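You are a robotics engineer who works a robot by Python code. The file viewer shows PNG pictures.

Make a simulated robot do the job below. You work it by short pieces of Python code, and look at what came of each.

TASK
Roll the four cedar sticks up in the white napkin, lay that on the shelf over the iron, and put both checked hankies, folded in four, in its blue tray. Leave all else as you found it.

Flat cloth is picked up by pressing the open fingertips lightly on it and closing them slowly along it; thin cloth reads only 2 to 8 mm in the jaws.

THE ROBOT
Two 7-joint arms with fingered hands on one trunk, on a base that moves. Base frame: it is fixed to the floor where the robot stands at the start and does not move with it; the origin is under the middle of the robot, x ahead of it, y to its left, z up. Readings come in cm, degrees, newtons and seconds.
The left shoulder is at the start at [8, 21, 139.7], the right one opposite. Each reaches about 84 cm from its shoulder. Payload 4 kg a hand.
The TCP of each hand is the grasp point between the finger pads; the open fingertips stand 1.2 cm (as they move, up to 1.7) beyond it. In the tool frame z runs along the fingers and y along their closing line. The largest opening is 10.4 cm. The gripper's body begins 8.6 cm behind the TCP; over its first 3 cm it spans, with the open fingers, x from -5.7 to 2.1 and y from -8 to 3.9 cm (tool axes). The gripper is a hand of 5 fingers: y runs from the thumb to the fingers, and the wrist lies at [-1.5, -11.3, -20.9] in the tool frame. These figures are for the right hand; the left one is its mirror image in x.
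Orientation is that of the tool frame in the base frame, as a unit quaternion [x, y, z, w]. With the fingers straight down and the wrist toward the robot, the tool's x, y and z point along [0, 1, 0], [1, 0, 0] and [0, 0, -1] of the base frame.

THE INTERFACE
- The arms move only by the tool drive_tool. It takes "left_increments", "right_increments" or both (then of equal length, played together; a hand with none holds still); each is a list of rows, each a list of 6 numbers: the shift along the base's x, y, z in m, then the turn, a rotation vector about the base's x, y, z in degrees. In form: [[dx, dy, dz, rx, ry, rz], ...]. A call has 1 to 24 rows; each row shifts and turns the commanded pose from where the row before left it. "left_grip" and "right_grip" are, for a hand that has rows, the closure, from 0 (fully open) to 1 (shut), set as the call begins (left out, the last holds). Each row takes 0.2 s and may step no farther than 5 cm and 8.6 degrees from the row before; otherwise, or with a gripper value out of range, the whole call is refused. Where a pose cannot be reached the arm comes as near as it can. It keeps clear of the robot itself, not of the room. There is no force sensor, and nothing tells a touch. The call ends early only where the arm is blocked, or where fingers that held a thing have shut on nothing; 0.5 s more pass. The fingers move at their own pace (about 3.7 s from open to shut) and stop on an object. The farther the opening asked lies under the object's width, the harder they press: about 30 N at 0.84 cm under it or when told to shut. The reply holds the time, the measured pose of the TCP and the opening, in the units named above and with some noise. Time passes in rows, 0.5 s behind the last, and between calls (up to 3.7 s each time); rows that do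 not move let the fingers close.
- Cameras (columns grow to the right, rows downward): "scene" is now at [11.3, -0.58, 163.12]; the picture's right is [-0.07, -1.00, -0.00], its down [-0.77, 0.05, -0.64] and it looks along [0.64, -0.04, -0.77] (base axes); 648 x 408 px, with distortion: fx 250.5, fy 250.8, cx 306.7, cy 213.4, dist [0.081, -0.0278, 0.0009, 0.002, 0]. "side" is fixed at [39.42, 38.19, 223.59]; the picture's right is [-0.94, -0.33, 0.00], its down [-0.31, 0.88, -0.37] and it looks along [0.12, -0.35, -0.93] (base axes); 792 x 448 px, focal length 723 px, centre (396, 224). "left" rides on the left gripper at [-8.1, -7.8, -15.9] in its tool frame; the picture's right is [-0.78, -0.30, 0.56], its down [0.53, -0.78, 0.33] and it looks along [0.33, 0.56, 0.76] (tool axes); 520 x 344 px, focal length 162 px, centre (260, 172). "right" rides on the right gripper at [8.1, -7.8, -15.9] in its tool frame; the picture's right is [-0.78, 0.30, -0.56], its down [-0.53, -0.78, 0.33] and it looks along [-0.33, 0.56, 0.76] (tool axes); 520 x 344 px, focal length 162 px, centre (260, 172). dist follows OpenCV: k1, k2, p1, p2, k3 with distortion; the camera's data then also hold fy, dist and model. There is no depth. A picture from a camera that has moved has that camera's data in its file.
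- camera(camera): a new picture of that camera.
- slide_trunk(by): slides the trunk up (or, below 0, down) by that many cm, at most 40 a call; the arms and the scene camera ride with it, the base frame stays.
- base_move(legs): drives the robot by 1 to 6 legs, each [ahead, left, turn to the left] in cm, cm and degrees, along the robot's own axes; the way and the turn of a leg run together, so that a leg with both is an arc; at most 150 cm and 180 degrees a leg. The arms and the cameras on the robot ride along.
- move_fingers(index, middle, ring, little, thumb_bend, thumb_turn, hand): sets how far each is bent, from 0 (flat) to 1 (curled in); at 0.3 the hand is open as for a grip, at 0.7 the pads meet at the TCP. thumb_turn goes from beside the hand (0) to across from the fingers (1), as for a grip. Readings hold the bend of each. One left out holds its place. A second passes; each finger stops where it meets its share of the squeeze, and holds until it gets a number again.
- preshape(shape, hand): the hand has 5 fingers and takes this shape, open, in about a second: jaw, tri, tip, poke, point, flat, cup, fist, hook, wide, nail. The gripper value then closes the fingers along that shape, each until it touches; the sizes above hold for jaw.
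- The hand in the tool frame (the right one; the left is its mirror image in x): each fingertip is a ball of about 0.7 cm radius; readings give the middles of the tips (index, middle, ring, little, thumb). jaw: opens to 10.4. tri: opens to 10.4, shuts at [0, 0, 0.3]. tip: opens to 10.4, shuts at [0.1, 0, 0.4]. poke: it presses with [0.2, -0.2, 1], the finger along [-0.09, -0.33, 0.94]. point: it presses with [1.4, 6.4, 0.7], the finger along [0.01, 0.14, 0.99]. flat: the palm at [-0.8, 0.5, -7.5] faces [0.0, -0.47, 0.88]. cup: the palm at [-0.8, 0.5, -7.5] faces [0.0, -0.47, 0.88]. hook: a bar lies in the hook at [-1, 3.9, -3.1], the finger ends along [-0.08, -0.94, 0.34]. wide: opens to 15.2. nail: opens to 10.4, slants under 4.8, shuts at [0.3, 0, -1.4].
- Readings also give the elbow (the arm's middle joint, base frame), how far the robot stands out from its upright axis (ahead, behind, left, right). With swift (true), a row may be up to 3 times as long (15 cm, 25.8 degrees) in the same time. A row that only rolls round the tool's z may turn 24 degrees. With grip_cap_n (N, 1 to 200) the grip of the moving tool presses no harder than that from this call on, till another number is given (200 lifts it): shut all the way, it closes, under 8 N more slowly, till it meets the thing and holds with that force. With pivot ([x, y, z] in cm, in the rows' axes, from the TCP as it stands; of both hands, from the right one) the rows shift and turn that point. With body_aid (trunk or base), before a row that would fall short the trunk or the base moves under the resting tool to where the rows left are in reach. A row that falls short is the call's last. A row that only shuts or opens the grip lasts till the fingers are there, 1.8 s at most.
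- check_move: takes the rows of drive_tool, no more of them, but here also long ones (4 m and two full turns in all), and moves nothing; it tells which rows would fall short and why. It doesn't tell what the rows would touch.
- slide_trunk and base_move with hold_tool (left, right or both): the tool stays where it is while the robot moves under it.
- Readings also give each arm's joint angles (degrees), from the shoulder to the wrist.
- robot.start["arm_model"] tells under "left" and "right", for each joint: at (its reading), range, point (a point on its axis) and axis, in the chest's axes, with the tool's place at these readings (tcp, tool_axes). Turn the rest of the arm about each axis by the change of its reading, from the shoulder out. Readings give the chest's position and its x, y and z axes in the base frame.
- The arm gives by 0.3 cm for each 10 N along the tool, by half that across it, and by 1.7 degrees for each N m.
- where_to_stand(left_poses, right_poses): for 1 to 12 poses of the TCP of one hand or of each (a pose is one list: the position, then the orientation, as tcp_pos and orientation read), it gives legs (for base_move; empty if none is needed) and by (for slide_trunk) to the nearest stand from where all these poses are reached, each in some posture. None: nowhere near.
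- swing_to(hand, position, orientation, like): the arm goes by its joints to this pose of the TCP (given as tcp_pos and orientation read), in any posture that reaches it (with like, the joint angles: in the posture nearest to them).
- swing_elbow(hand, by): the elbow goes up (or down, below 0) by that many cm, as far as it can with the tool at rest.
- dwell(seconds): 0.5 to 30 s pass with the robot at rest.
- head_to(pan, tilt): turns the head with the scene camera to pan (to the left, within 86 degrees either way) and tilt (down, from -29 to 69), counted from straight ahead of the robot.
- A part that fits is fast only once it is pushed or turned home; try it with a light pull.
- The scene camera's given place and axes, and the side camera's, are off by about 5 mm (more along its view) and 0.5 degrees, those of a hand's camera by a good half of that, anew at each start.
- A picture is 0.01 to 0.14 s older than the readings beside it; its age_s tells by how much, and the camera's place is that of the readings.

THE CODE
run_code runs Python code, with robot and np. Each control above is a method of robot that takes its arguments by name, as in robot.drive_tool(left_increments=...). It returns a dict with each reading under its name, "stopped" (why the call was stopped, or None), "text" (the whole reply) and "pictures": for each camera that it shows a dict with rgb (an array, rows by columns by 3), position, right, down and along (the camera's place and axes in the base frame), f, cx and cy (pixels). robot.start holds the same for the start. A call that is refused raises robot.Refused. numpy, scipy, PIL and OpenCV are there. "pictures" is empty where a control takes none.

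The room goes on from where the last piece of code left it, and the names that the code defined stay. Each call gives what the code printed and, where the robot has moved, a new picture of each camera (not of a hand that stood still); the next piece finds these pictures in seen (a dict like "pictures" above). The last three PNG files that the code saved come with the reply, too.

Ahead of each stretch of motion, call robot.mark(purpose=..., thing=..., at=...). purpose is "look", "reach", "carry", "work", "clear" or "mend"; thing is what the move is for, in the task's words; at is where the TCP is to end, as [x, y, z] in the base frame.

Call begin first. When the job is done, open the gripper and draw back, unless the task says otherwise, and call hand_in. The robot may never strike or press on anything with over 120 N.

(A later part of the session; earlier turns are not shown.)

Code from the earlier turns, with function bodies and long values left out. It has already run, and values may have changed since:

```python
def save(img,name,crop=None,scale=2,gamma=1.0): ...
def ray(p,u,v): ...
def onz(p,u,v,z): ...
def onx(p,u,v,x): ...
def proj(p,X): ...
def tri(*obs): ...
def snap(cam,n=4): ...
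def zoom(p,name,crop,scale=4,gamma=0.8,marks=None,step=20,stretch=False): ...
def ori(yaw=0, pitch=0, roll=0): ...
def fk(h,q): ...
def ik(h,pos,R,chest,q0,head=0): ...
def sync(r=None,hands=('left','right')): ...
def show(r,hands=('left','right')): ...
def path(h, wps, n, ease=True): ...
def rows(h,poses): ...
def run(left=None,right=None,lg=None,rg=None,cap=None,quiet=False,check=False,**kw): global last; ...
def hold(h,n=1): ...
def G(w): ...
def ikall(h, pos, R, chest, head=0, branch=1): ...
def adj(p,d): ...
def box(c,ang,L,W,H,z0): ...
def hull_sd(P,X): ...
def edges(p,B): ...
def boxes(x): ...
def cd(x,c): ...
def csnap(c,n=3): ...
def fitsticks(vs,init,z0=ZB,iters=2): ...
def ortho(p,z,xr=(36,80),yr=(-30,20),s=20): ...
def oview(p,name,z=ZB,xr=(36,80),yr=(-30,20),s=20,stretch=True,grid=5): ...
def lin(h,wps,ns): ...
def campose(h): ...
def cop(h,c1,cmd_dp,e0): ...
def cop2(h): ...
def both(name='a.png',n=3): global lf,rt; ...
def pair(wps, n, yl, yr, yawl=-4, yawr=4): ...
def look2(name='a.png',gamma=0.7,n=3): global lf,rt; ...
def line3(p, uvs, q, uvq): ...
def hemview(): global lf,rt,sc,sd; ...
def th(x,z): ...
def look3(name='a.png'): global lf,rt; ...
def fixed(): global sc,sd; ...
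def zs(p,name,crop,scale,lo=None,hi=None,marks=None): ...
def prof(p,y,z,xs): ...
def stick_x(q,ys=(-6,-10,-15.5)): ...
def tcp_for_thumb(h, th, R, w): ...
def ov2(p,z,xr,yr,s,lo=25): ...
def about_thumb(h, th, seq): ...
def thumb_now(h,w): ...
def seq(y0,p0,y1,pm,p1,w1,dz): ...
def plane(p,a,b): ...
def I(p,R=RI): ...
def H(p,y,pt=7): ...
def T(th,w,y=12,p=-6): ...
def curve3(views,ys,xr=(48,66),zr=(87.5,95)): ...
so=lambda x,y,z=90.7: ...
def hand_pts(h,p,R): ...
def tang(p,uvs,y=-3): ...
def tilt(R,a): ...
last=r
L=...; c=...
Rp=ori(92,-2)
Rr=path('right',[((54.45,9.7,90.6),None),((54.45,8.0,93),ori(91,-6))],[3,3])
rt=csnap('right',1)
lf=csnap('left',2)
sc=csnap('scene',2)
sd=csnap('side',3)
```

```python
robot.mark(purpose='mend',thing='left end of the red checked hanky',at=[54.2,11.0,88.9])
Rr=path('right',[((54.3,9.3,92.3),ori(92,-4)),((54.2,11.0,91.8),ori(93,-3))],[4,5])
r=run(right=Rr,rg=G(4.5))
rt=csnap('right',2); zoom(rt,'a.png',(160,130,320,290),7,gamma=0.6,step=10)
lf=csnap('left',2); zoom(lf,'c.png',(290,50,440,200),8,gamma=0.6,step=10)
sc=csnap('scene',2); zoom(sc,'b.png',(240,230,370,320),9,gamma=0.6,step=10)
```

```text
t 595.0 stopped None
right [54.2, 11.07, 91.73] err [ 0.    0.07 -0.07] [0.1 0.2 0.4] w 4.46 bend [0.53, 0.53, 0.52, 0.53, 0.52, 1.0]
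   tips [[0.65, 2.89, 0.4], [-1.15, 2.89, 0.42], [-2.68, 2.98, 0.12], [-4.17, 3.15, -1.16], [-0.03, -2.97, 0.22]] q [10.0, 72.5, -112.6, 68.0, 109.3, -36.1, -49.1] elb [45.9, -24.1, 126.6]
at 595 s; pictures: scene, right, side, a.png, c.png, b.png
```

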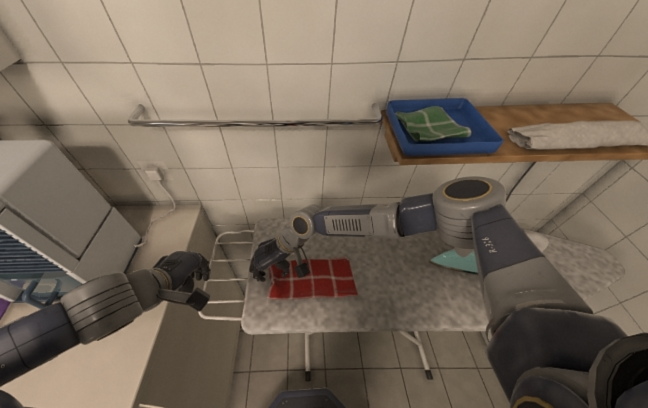

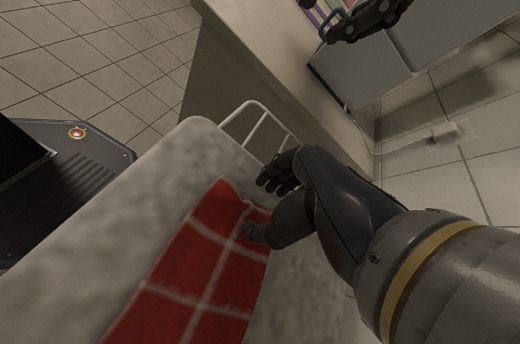

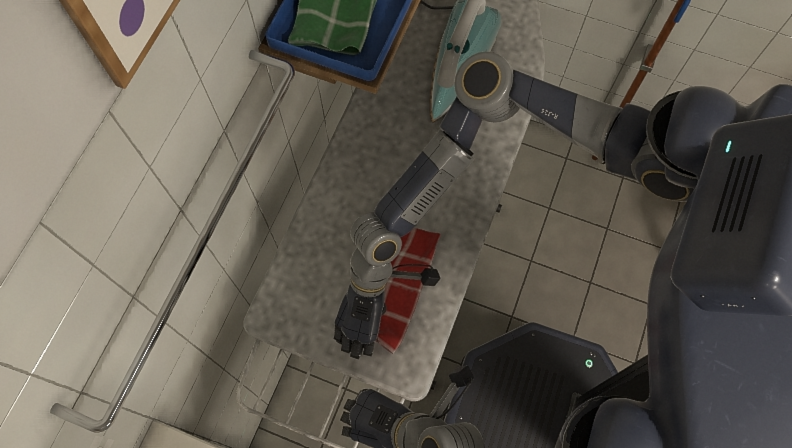

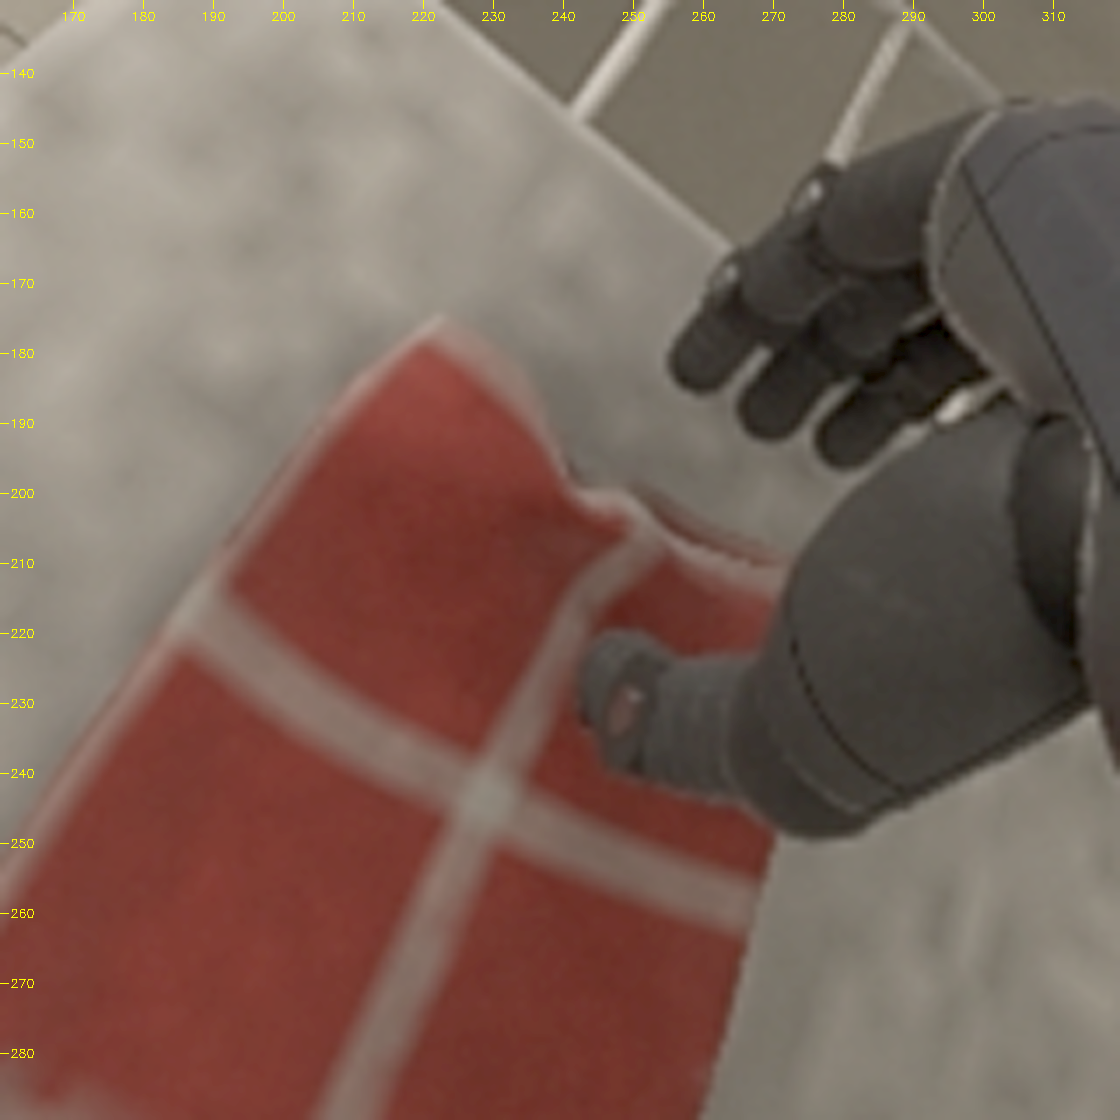

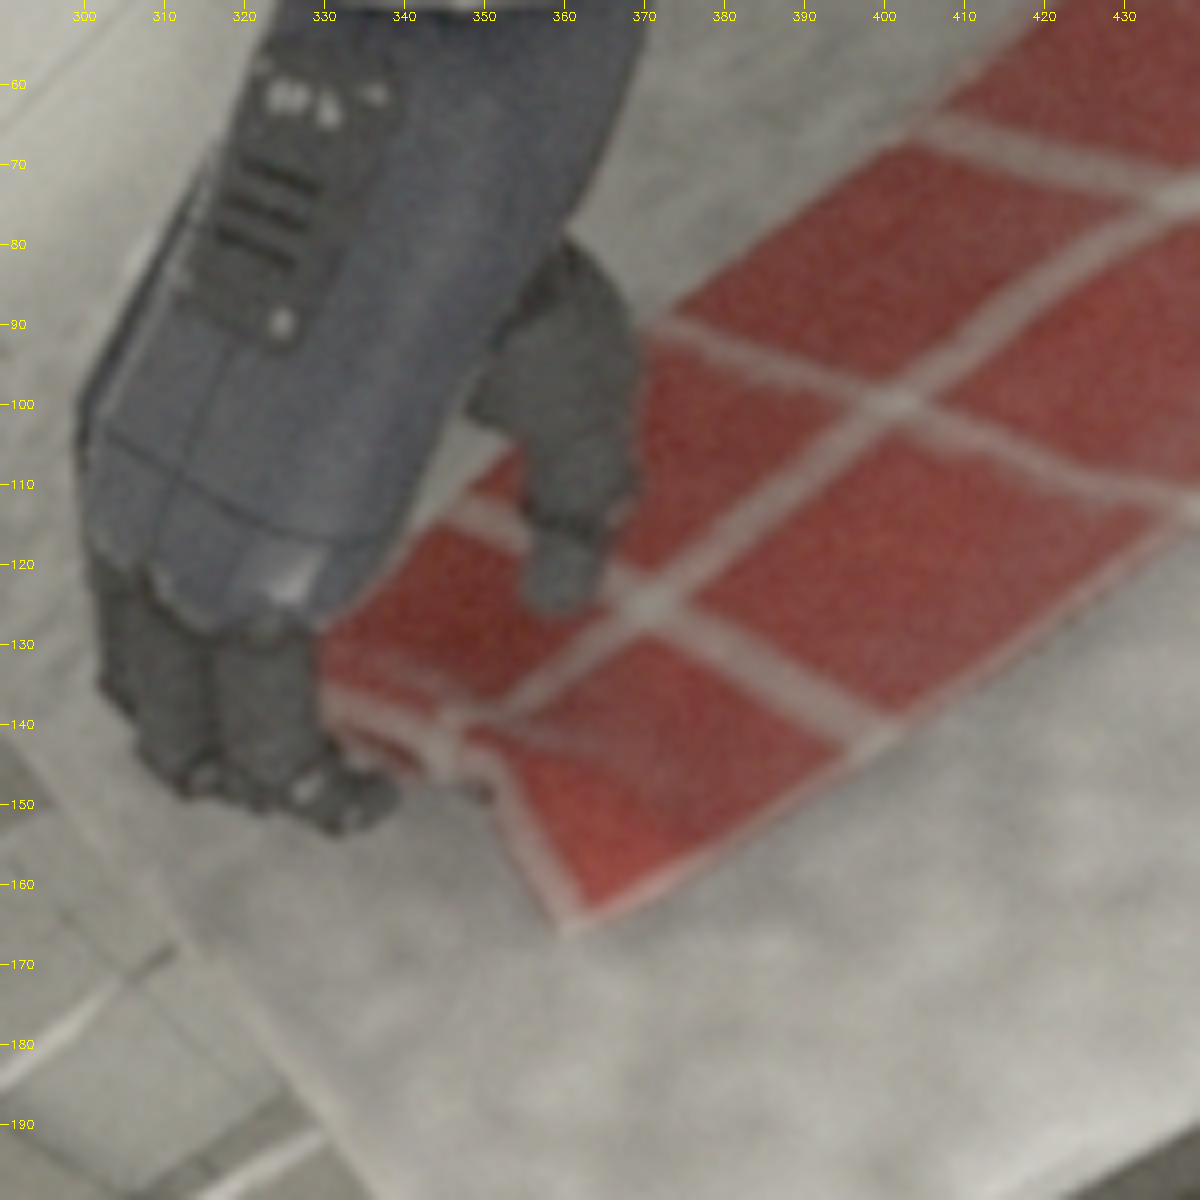

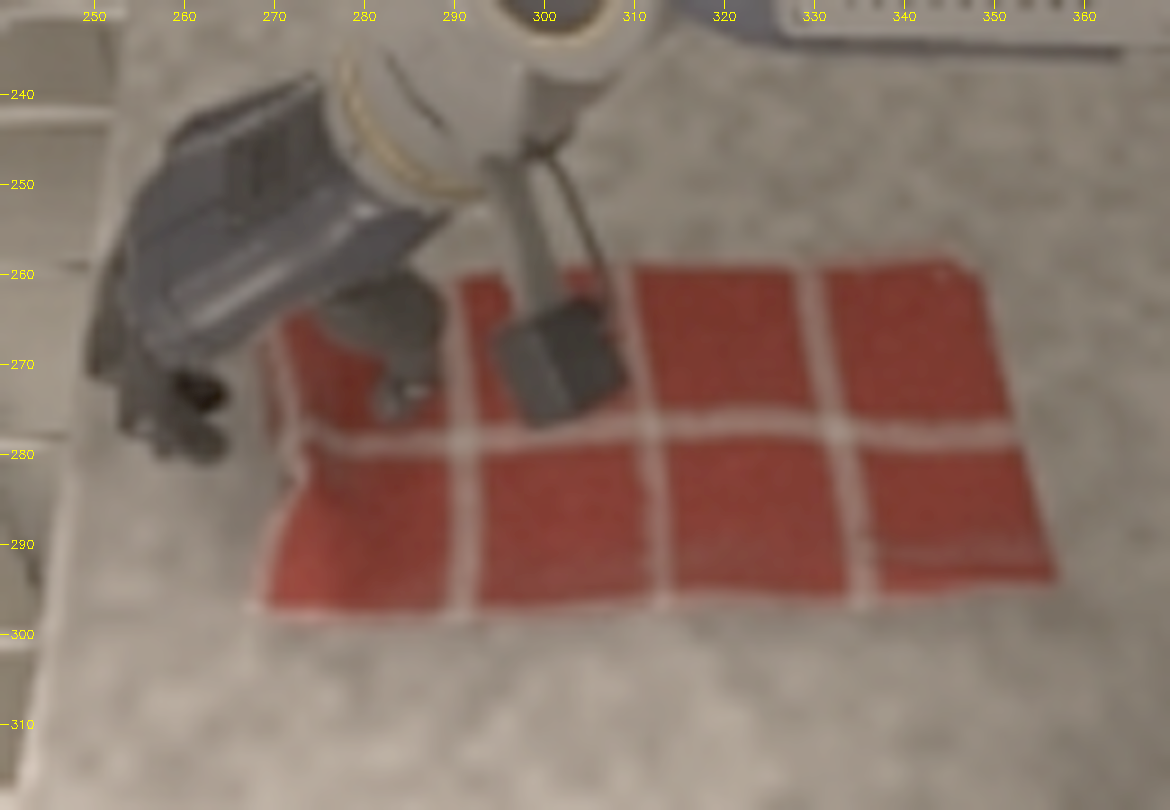

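```python
print('top crimp',tri((rt,250,203),(lf,345,141),(sc,272.5,277)))
print(curve3([(rt,[(240,196),(250,199),(258,203),(272,208)]),(lf,[(350,149),(343,147),(337,145),(330,142)])],[11.5,12,12.5],(50,60),(87.5,92)))
Rp=ori(93,-4)
Rr=path('right',[((54.2,10.8,89.8),Rp),((54.2,10.8,88.92),None)],[2,2])
r=run(right=Rr)
Rr=lin('right',[((54.3,9.0,88.9),ori(93,-2)),(None,None)],[8,1])
r=run(right=Rr,rg=1,cap=13)
robot.mark(purpose='work',thing='red checked hanky',at=[54.3,-10,90])
Rr=path('right',[((54.3,8.8,90.6),None),((54.3,7.2,93),ori(91,-6))],[3,3])
r=run(right=Rr)
rt=csnap('right',1); zoom(rt,'a.png',(160,130,320,290),7,gamma=0.6,step=10)
lf=csnap('left',2); zoom(lf,'c.png',(290,50,440,200),8,gamma=0.6,step=10)
sd=csnap('side',2); oview(sd,'b.png',88.3,(44,66),(-15,18),36,True)
```

```text
top crimp (array([54.45, 11.31, 89.37]), [0.13, 0.04, 0.17])
[([52.9, 11.5, 88.55], 0.29), ([53.8, 12.0, 88.4], 0.01), ([55.55, 12.5, 88.0], 0.01)]
t 596.3 stopped None
right [54.17, 10.96, 89.27] err [-0.03  0.16  0.35] [0.6 0.  0.2] w 4.51 bend [0.53, 0.54, 0.52, 0.53, 0.52, 1.0]
   tips [[0.65, 2.89, 0.4], [-1.15, 2.89, 0.42], [-2.68, 2.98, 0.12], [-4.17, 3.15, -1.16], [-0.03, -2.97, 0.22]] q [8.5, 69.5, -113.6, 64.2, 109.7, -34.8, -51.7] elb [45.6, -23.3, 125.3]
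t 598.6 stopped None
right [54.23, 9.24, 89.25] err [-0.07  0.24  0.35] [ 0.4 -0.   0.2] w 1.08 bend [0.47, 0.71, 0.72, 0.72, 0.7, 1.0]
   tips [[0.66, 3.74, 0.42], [-1.24, 0.21, 0.52], [-2.7, 0.03, 0.0], [-4.18, 0.2, -1.19], [0.02, -0.96, 0.39]] q [13.4, 67.9, -112.6, 66.2, 109.8, -35.1, -55.9] elb [44.7, -25.6, 124.5]
t 600.8 stopped None
right [54.25, 7.27, 92.98] err [-0.05  0.07 -0.02] [0.4 0.4 0.4] w 0.24 bend [0.56, 0.73, 0.69, 0.69, 0.7, 1.0]
   tips [[0.67, 2.63, 0.33], [-1.15, -0.31, 0.29], [-2.77, 0.95, 0.09], [-4.2, 1.12, -1.23], [0.49, 1.2, -0.21]] q [14.8, 77.3, -116.5, 74.0, 109.1, -35.8, -45.0] elb [45.8, -26.6, 129.2]
at 601 s; pictures: scene, right, side, a.png, c.png, b.png
```

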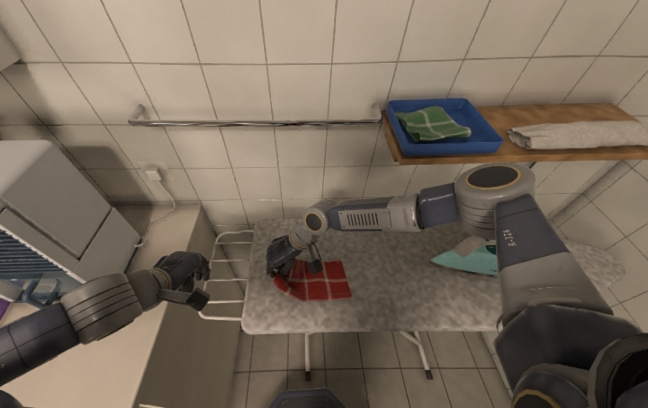

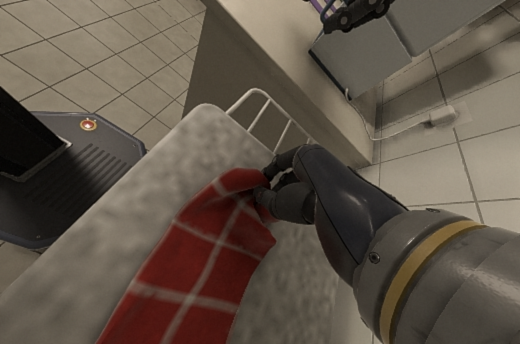

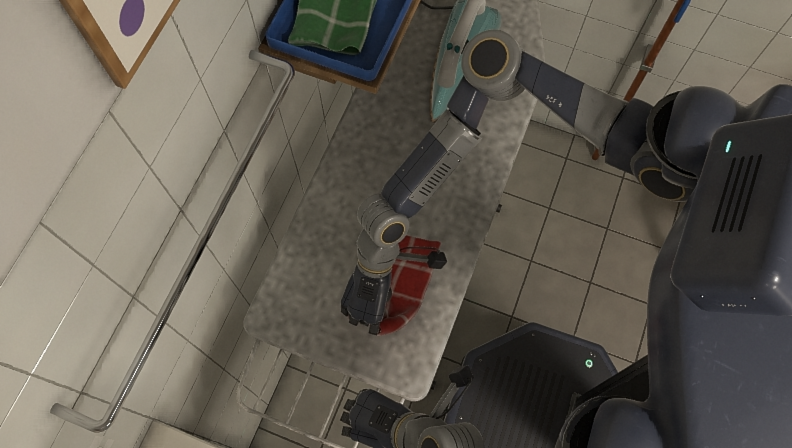

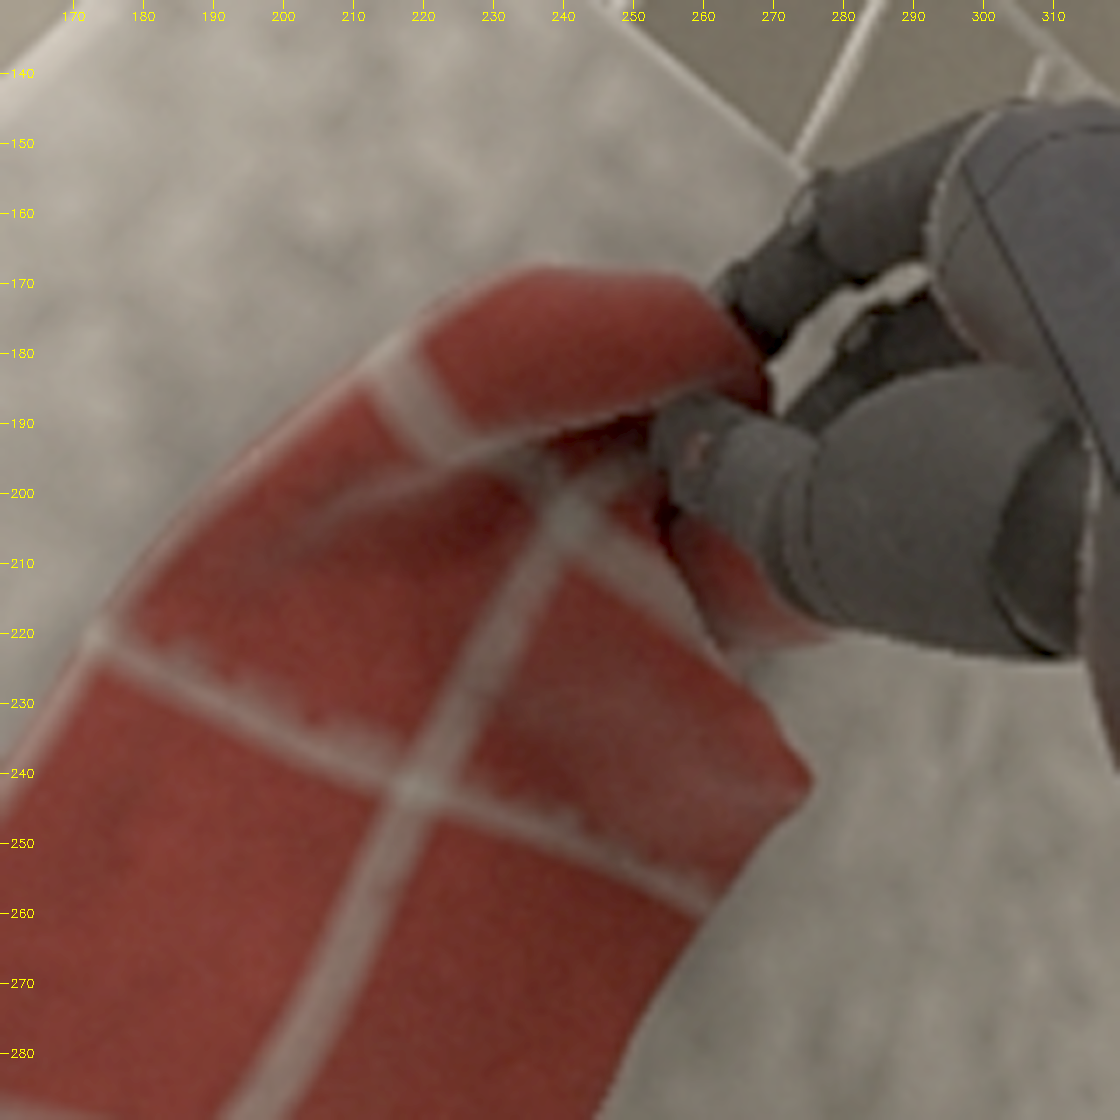

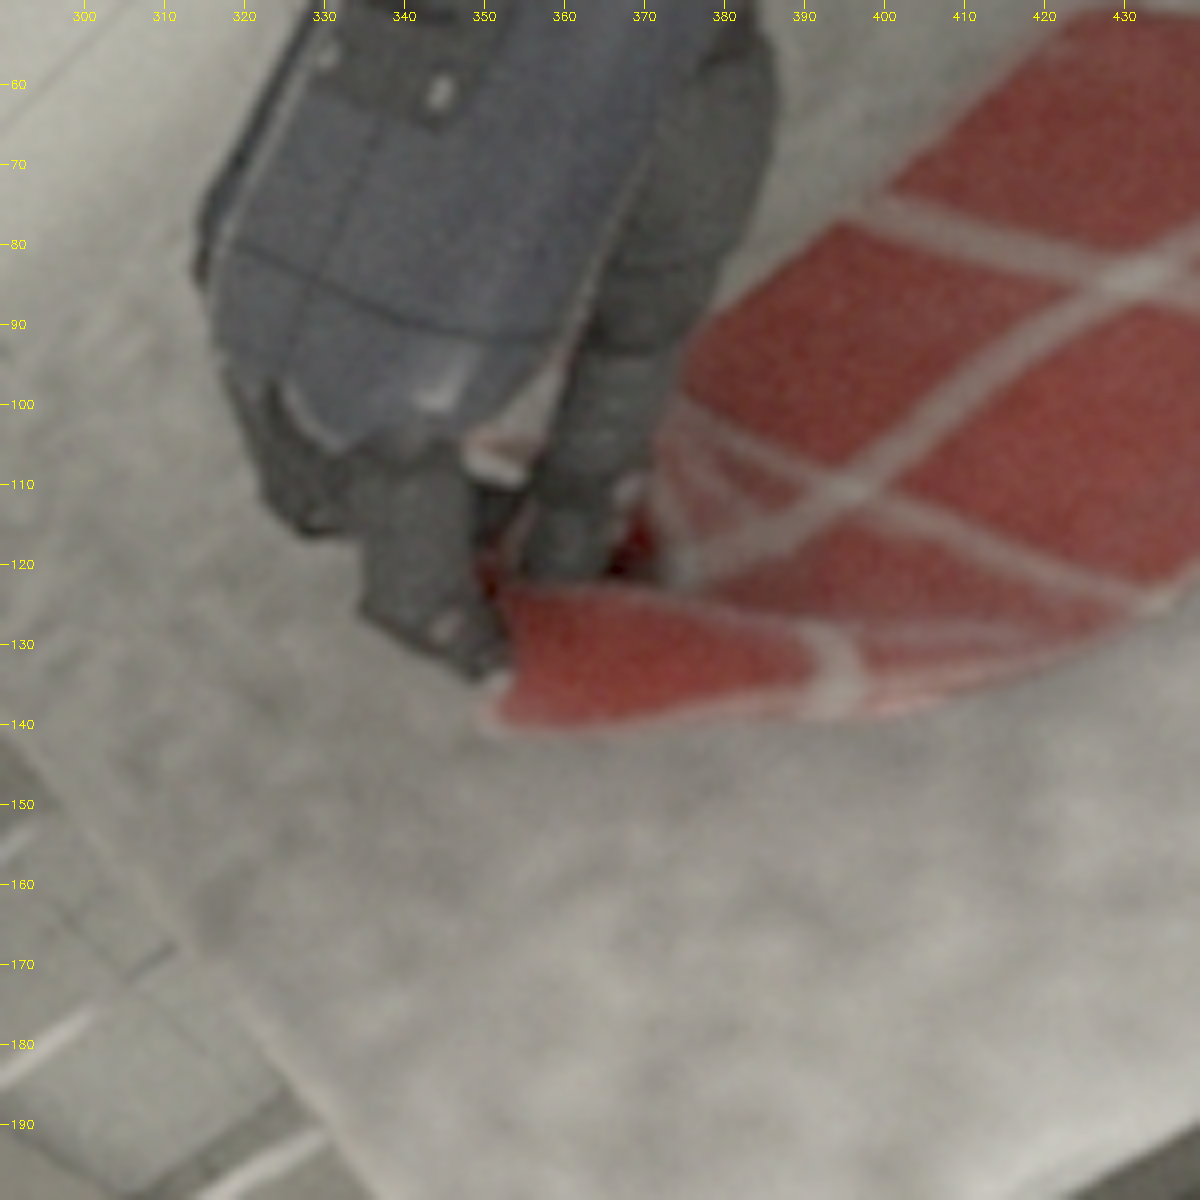

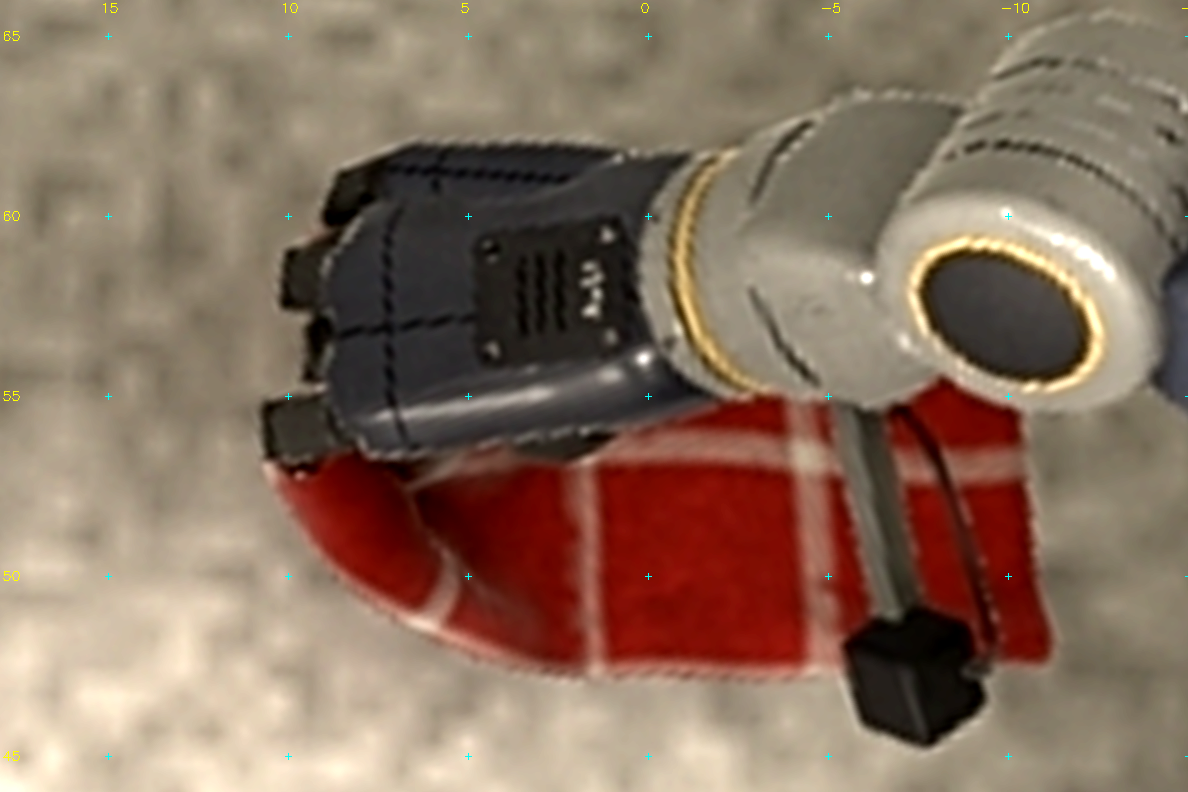

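```python
import inspect
ps=csnap('scene'); pd=csnap('side'); pl=csnap('left'); pr=csnap('right')
print(proj(pd,[[54,0,88],[54,-12,88],[54,15,88]]),proj(ps,[[54,0,88],[54,-12,88],[54,15,88]]))
zoom(pd,'a.png',(330,130,560,330),4)
zoom(ps,'b.png',(200,200,400,380),5)
zoom(pl,'c.png',(0,0,520,344),2,step=40)
```

```text
[[391.24081322 283.11089545]
 [411.27719651 228.92443573]
 [364.43745621 355.59798079]] [[310.9199814  278.78647001]
 [350.91760631 276.60514519]
 [260.27570359 281.92634419]]
at 601 s; pictures: a.png, b.png, c.png
```

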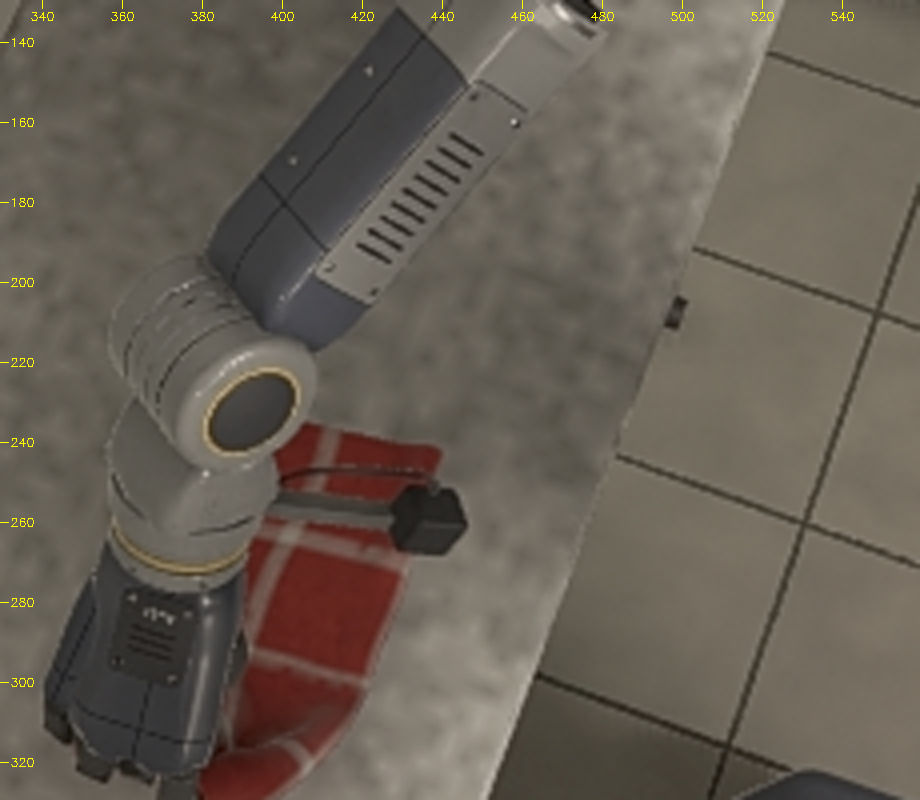

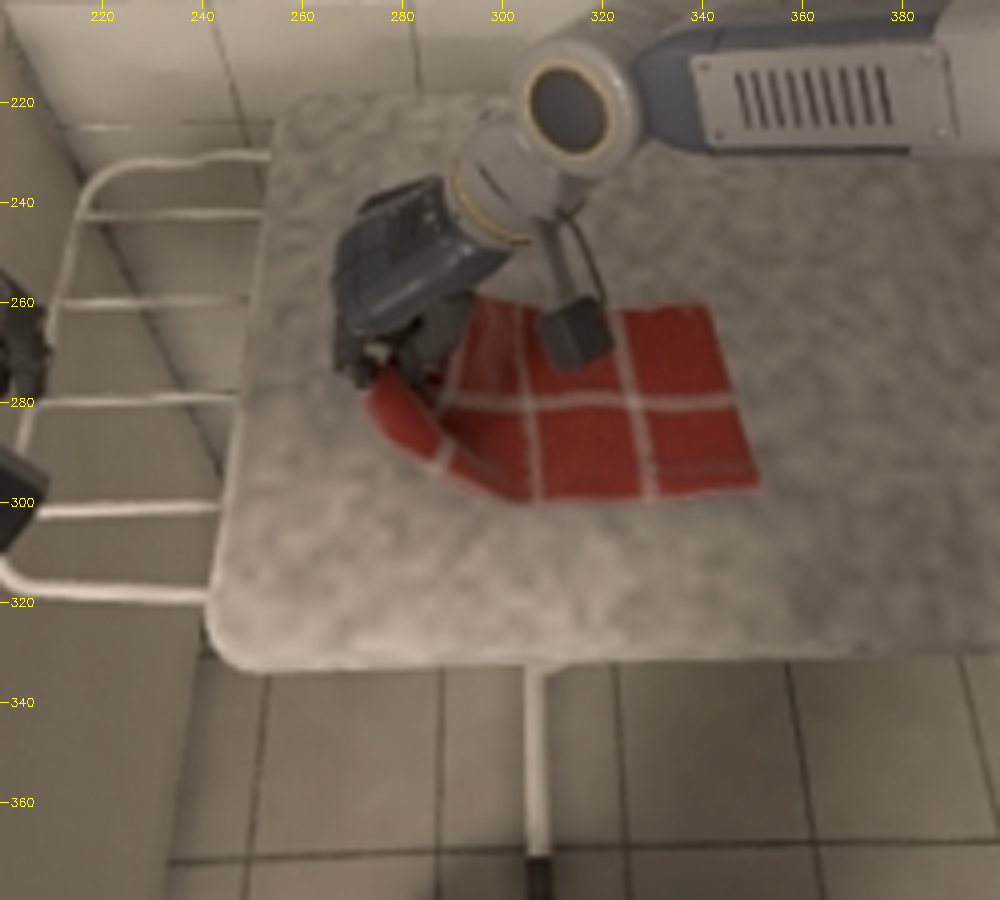

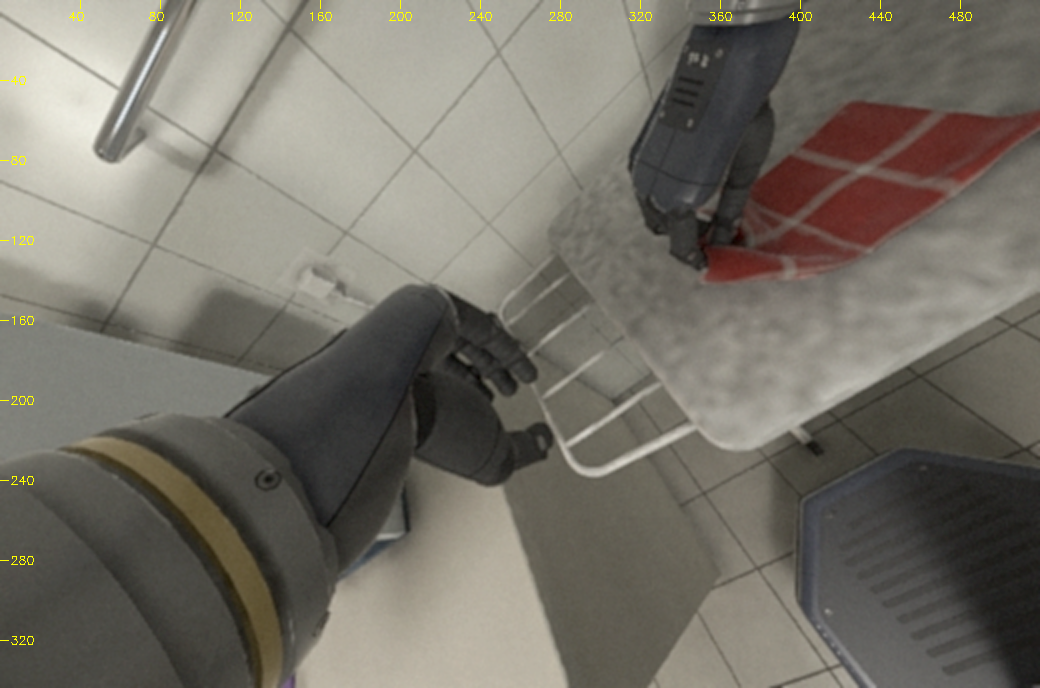

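```python
zoom(pr,'a.png',(110,90,380,344),4,stretch=True,gamma=.7)
zoom(pl,'b.png',(310,60,450,160),8,stretch=True,gamma=.7,step=10)
oview(ps,'c.png',88.2,(40,66),(-18,18),28,True)
show(last)
```

```text
t 600.8 stopped None
left [46.91, 25.95, 103.89] err [-0.09 -0.05 -0.11] [-0.   0.1  0.1] w 2.46 bend [0.61, 0.6, 0.61, 0.61, 0.61, 1.0]
   tips [[-0.61, 1.91, 0.35], [1.06, 1.93, 0.36], [2.74, 2.0, 0.03], [4.3, 2.27, -1.19], [0.05, -2.04, 0.32]] q [85.3, 75.0, -117.6, 133.0, 27.1, -56.8, 58.3] elb [18.7, 54.1, 128.0]
right [54.25, 7.27, 92.98] err [-0.05  0.07 -0.02] [0.4 0.4 0.4] w 0.24 bend [0.56, 0.73, 0.69, 0.69, 0.7, 1.0]
   tips [[0.67, 2.63, 0.33], [-1.15, -0.31, 0.29], [-2.77, 0.95, 0.09], [-4.2, 1.12, -1.23], [0.49, 1.2, -0.21]] q [14.8, 77.3, -116.5, 74.0, 109.1, -35.8, -45.0] elb [45.8, -26.6, 129.2]
at 601 s; pictures: a.png, b.png, c.png
```

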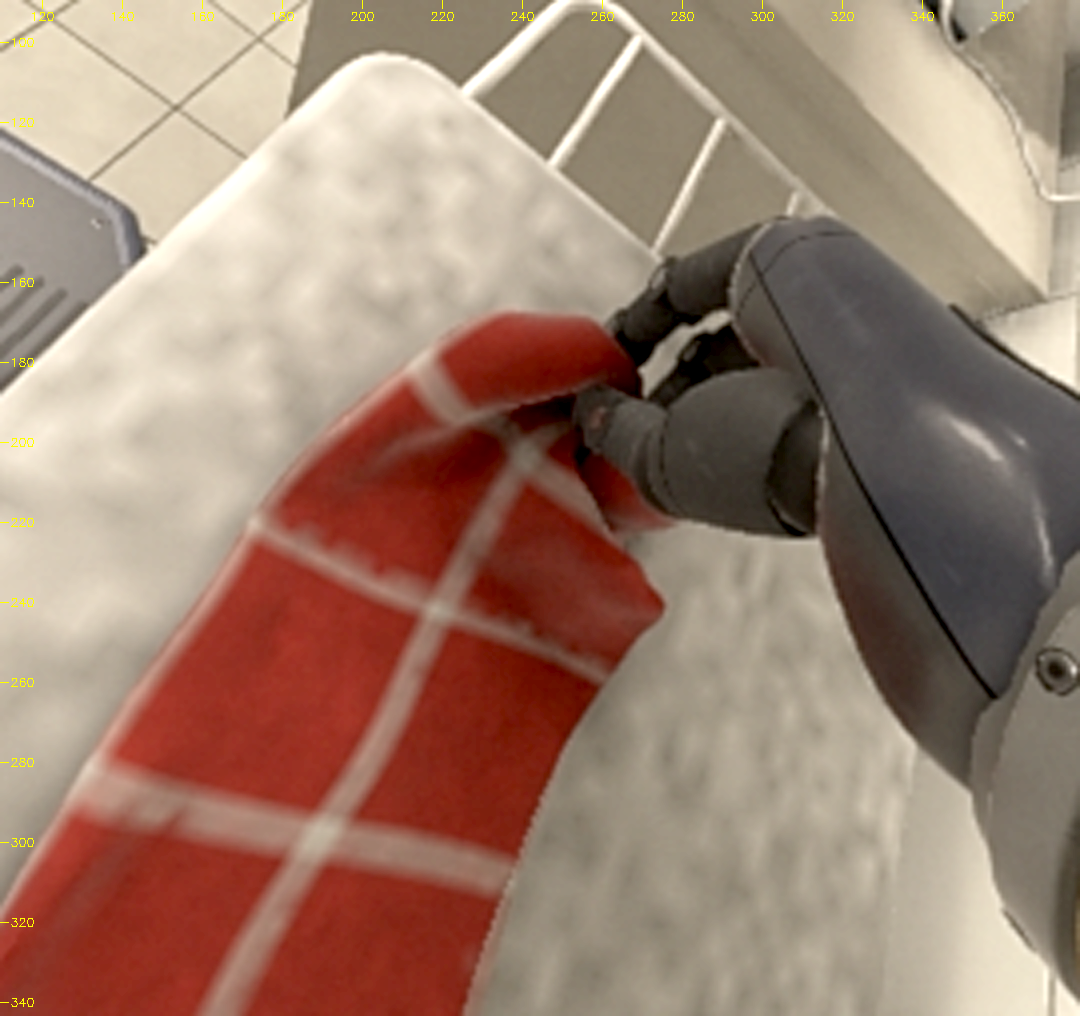

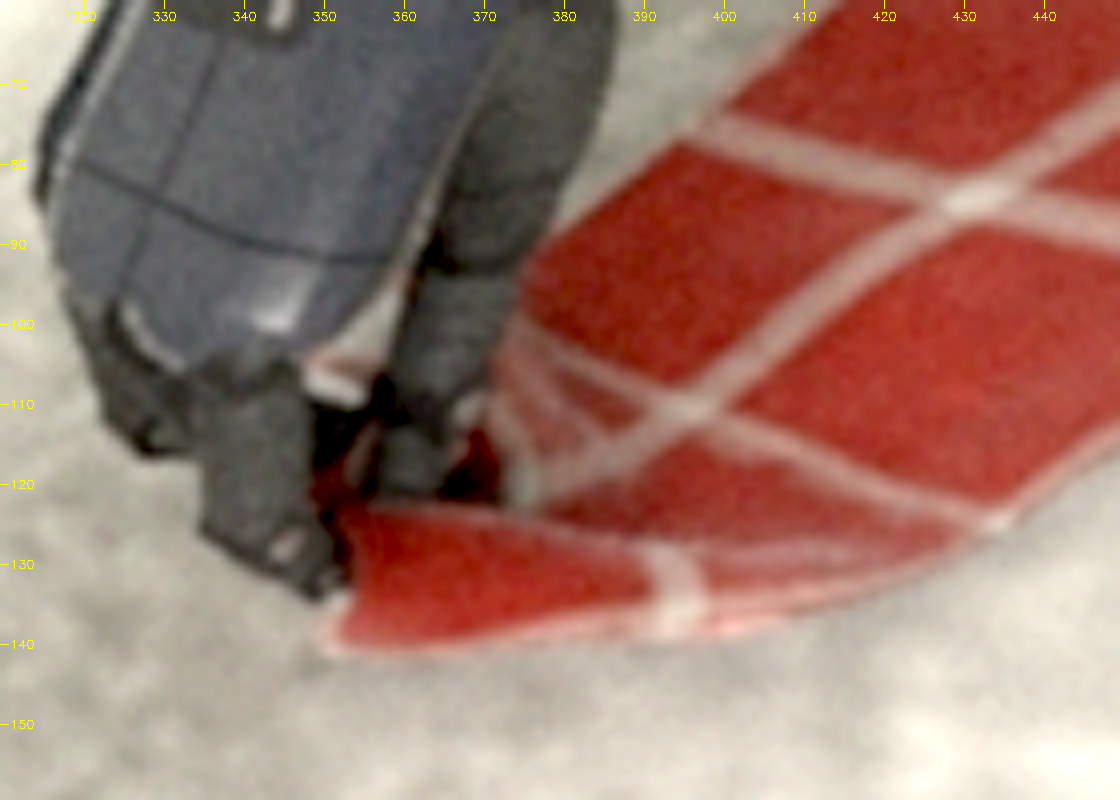

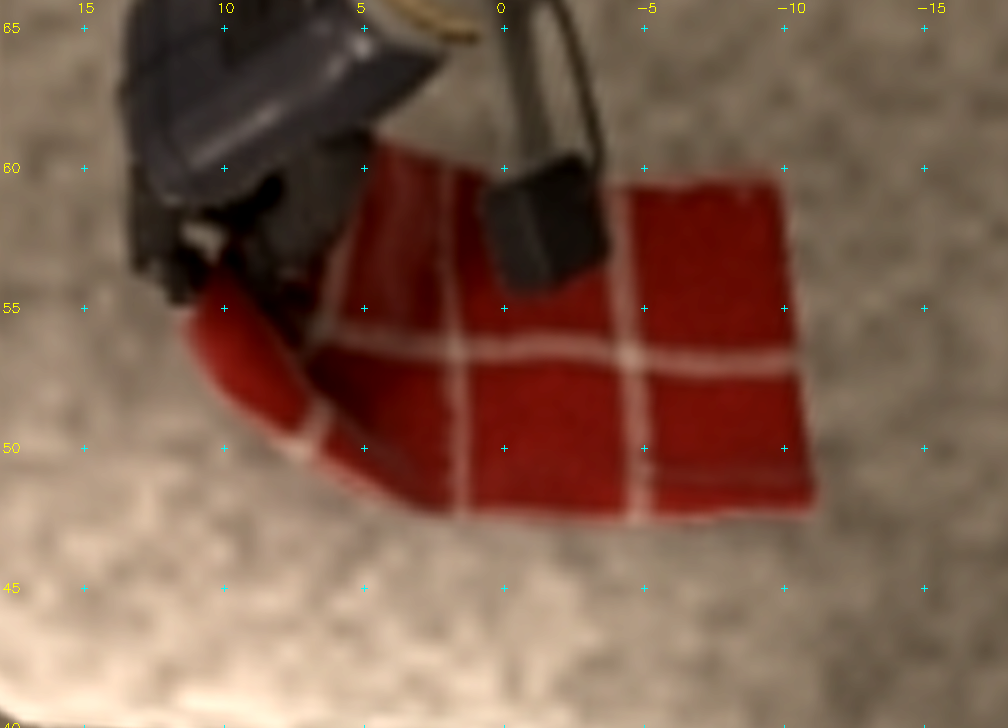

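```python
robot.mark(purpose='work',thing='red checked hanky',at=[54.0,-7.6,92.6])
P=path('right',[((54.25,3.6,96.0),ori(91,2)),((54.15,-0.4,97.0),ori(91,10)),((54.05,-4.6,95.6),ori(91,17)),((54.0,-7.6,92.6),ori(91,17))],[3,3,3,3])
c=run(right=P,check=True)
if 'every row' in c['text']:
    r=run(right=P)
ps=csnap('scene'); pd=csnap('side'); pl=csnap('left'); pr=csnap('right')
zoom(pr,'a.png',(110,90,380,344),4,stretch=True,gamma=.7)
zoom(pl,'b.png',(360,40,520,170),7,stretch=True,gamma=.7,step=10)
oview(ps,'c.png',88.2,(40,66),(-18,18),28,True)
```

```text
right rows 12 max step 1.71 2.67
every row is in reach
right fingertips at the last pose, as now bent (base frame): [[53.2, -5.0, 93.0], [55.0, -7.7, 92.2], [56.6, -6.6, 92.8], [58.1, -6.8, 94.0], [53.3, -6.5, 93.1]]
t 603.6 stopped None
right [53.86, -7.59, 92.53] err [-0.14  0.01 -0.07] [ 0.3 -0.2  0.2] w 0.24 bend [0.56, 0.73, 0.69, 0.69, 0.7, 1.0]
   tips [[0.67, 2.63, 0.33], [-1.15, -0.31, 0.29], [-2.77, 0.95, 0.09], [-4.2, 1.12, -1.23], [0.49, 1.2, -0.21]] q [53.7, 59.2, -106.2, 72.1, 124.4, -55.6, -95.0] elb [31.6, -39.3, 120.0]
at 604 s; pictures: scene, right, side, a.png, b.png, c.png
```

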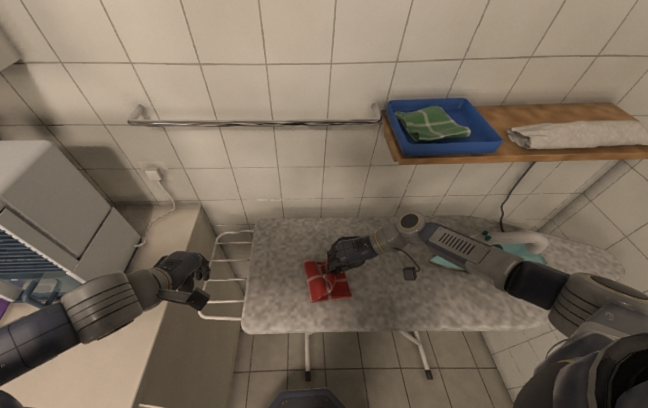

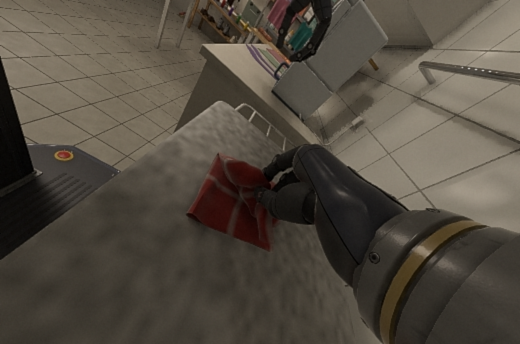

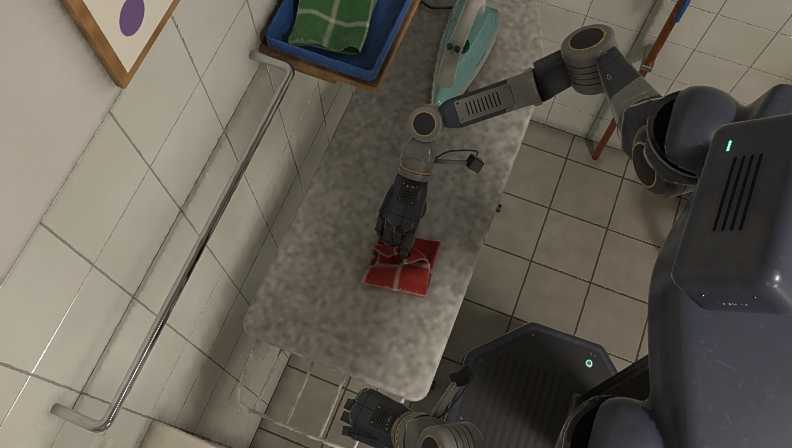

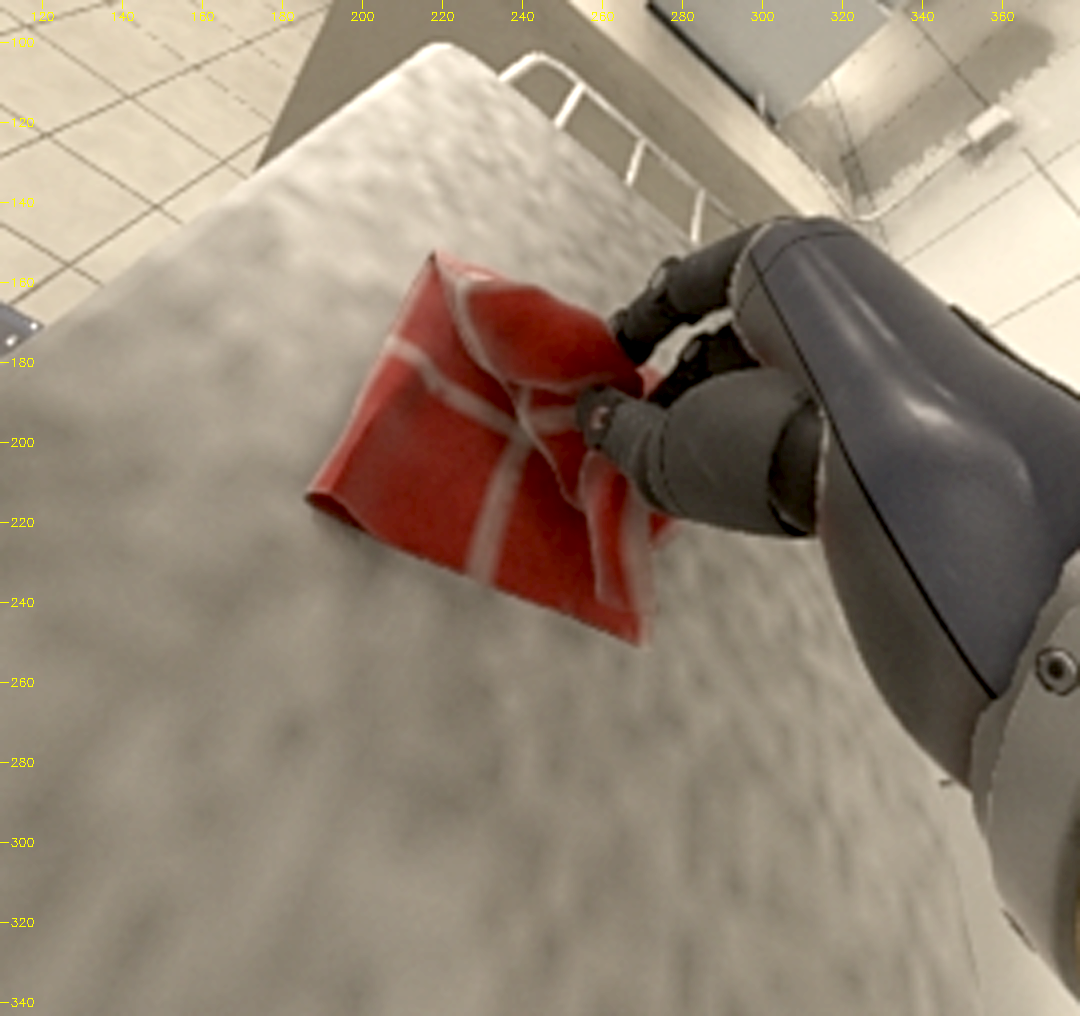

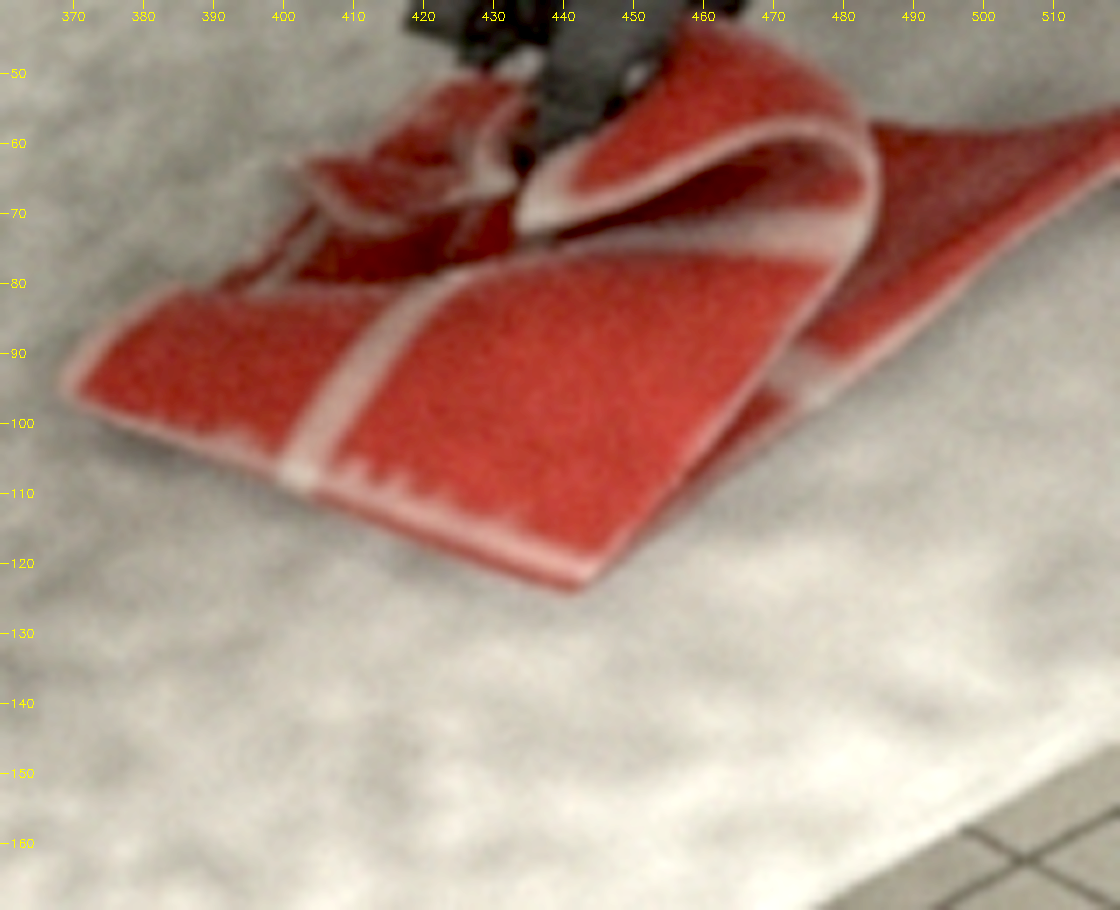

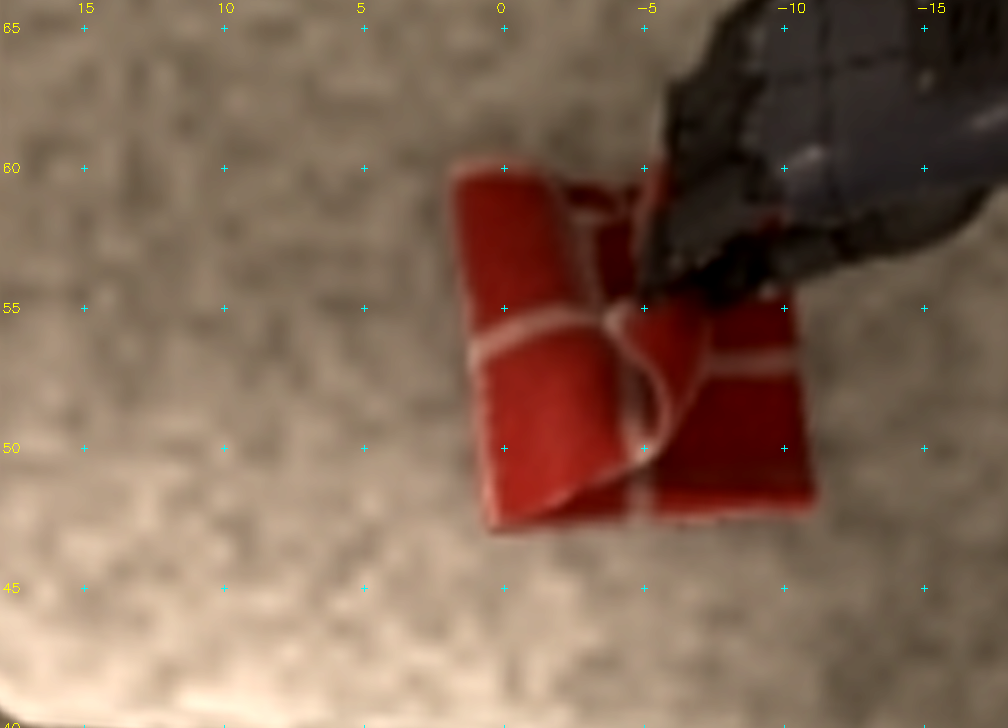

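```python
ps=csnap('scene',6); pd=csnap('side',6); pl=csnap('left',6); pr=csnap('right',6)
zoom(pd,'a.png',(355,220,450,305),11,stretch=True,gamma=.7,step=10)
zoom(pr,'b.png',(180,140,300,260),9,stretch=True,gamma=.7,step=10)
zoom(pl,'c.png',(360,0,520,130),7,stretch=True,gamma=.6,step=10)
print(tri((pl,435,71),(ps,*proj(ps,[[54.4,-3.8,88.2]])[0])))
```

```text
(array([52.56, -3.41, 92.13]), [0.05, 0.05])
at 604 s; pictures: a.png, b.png, c.png
```

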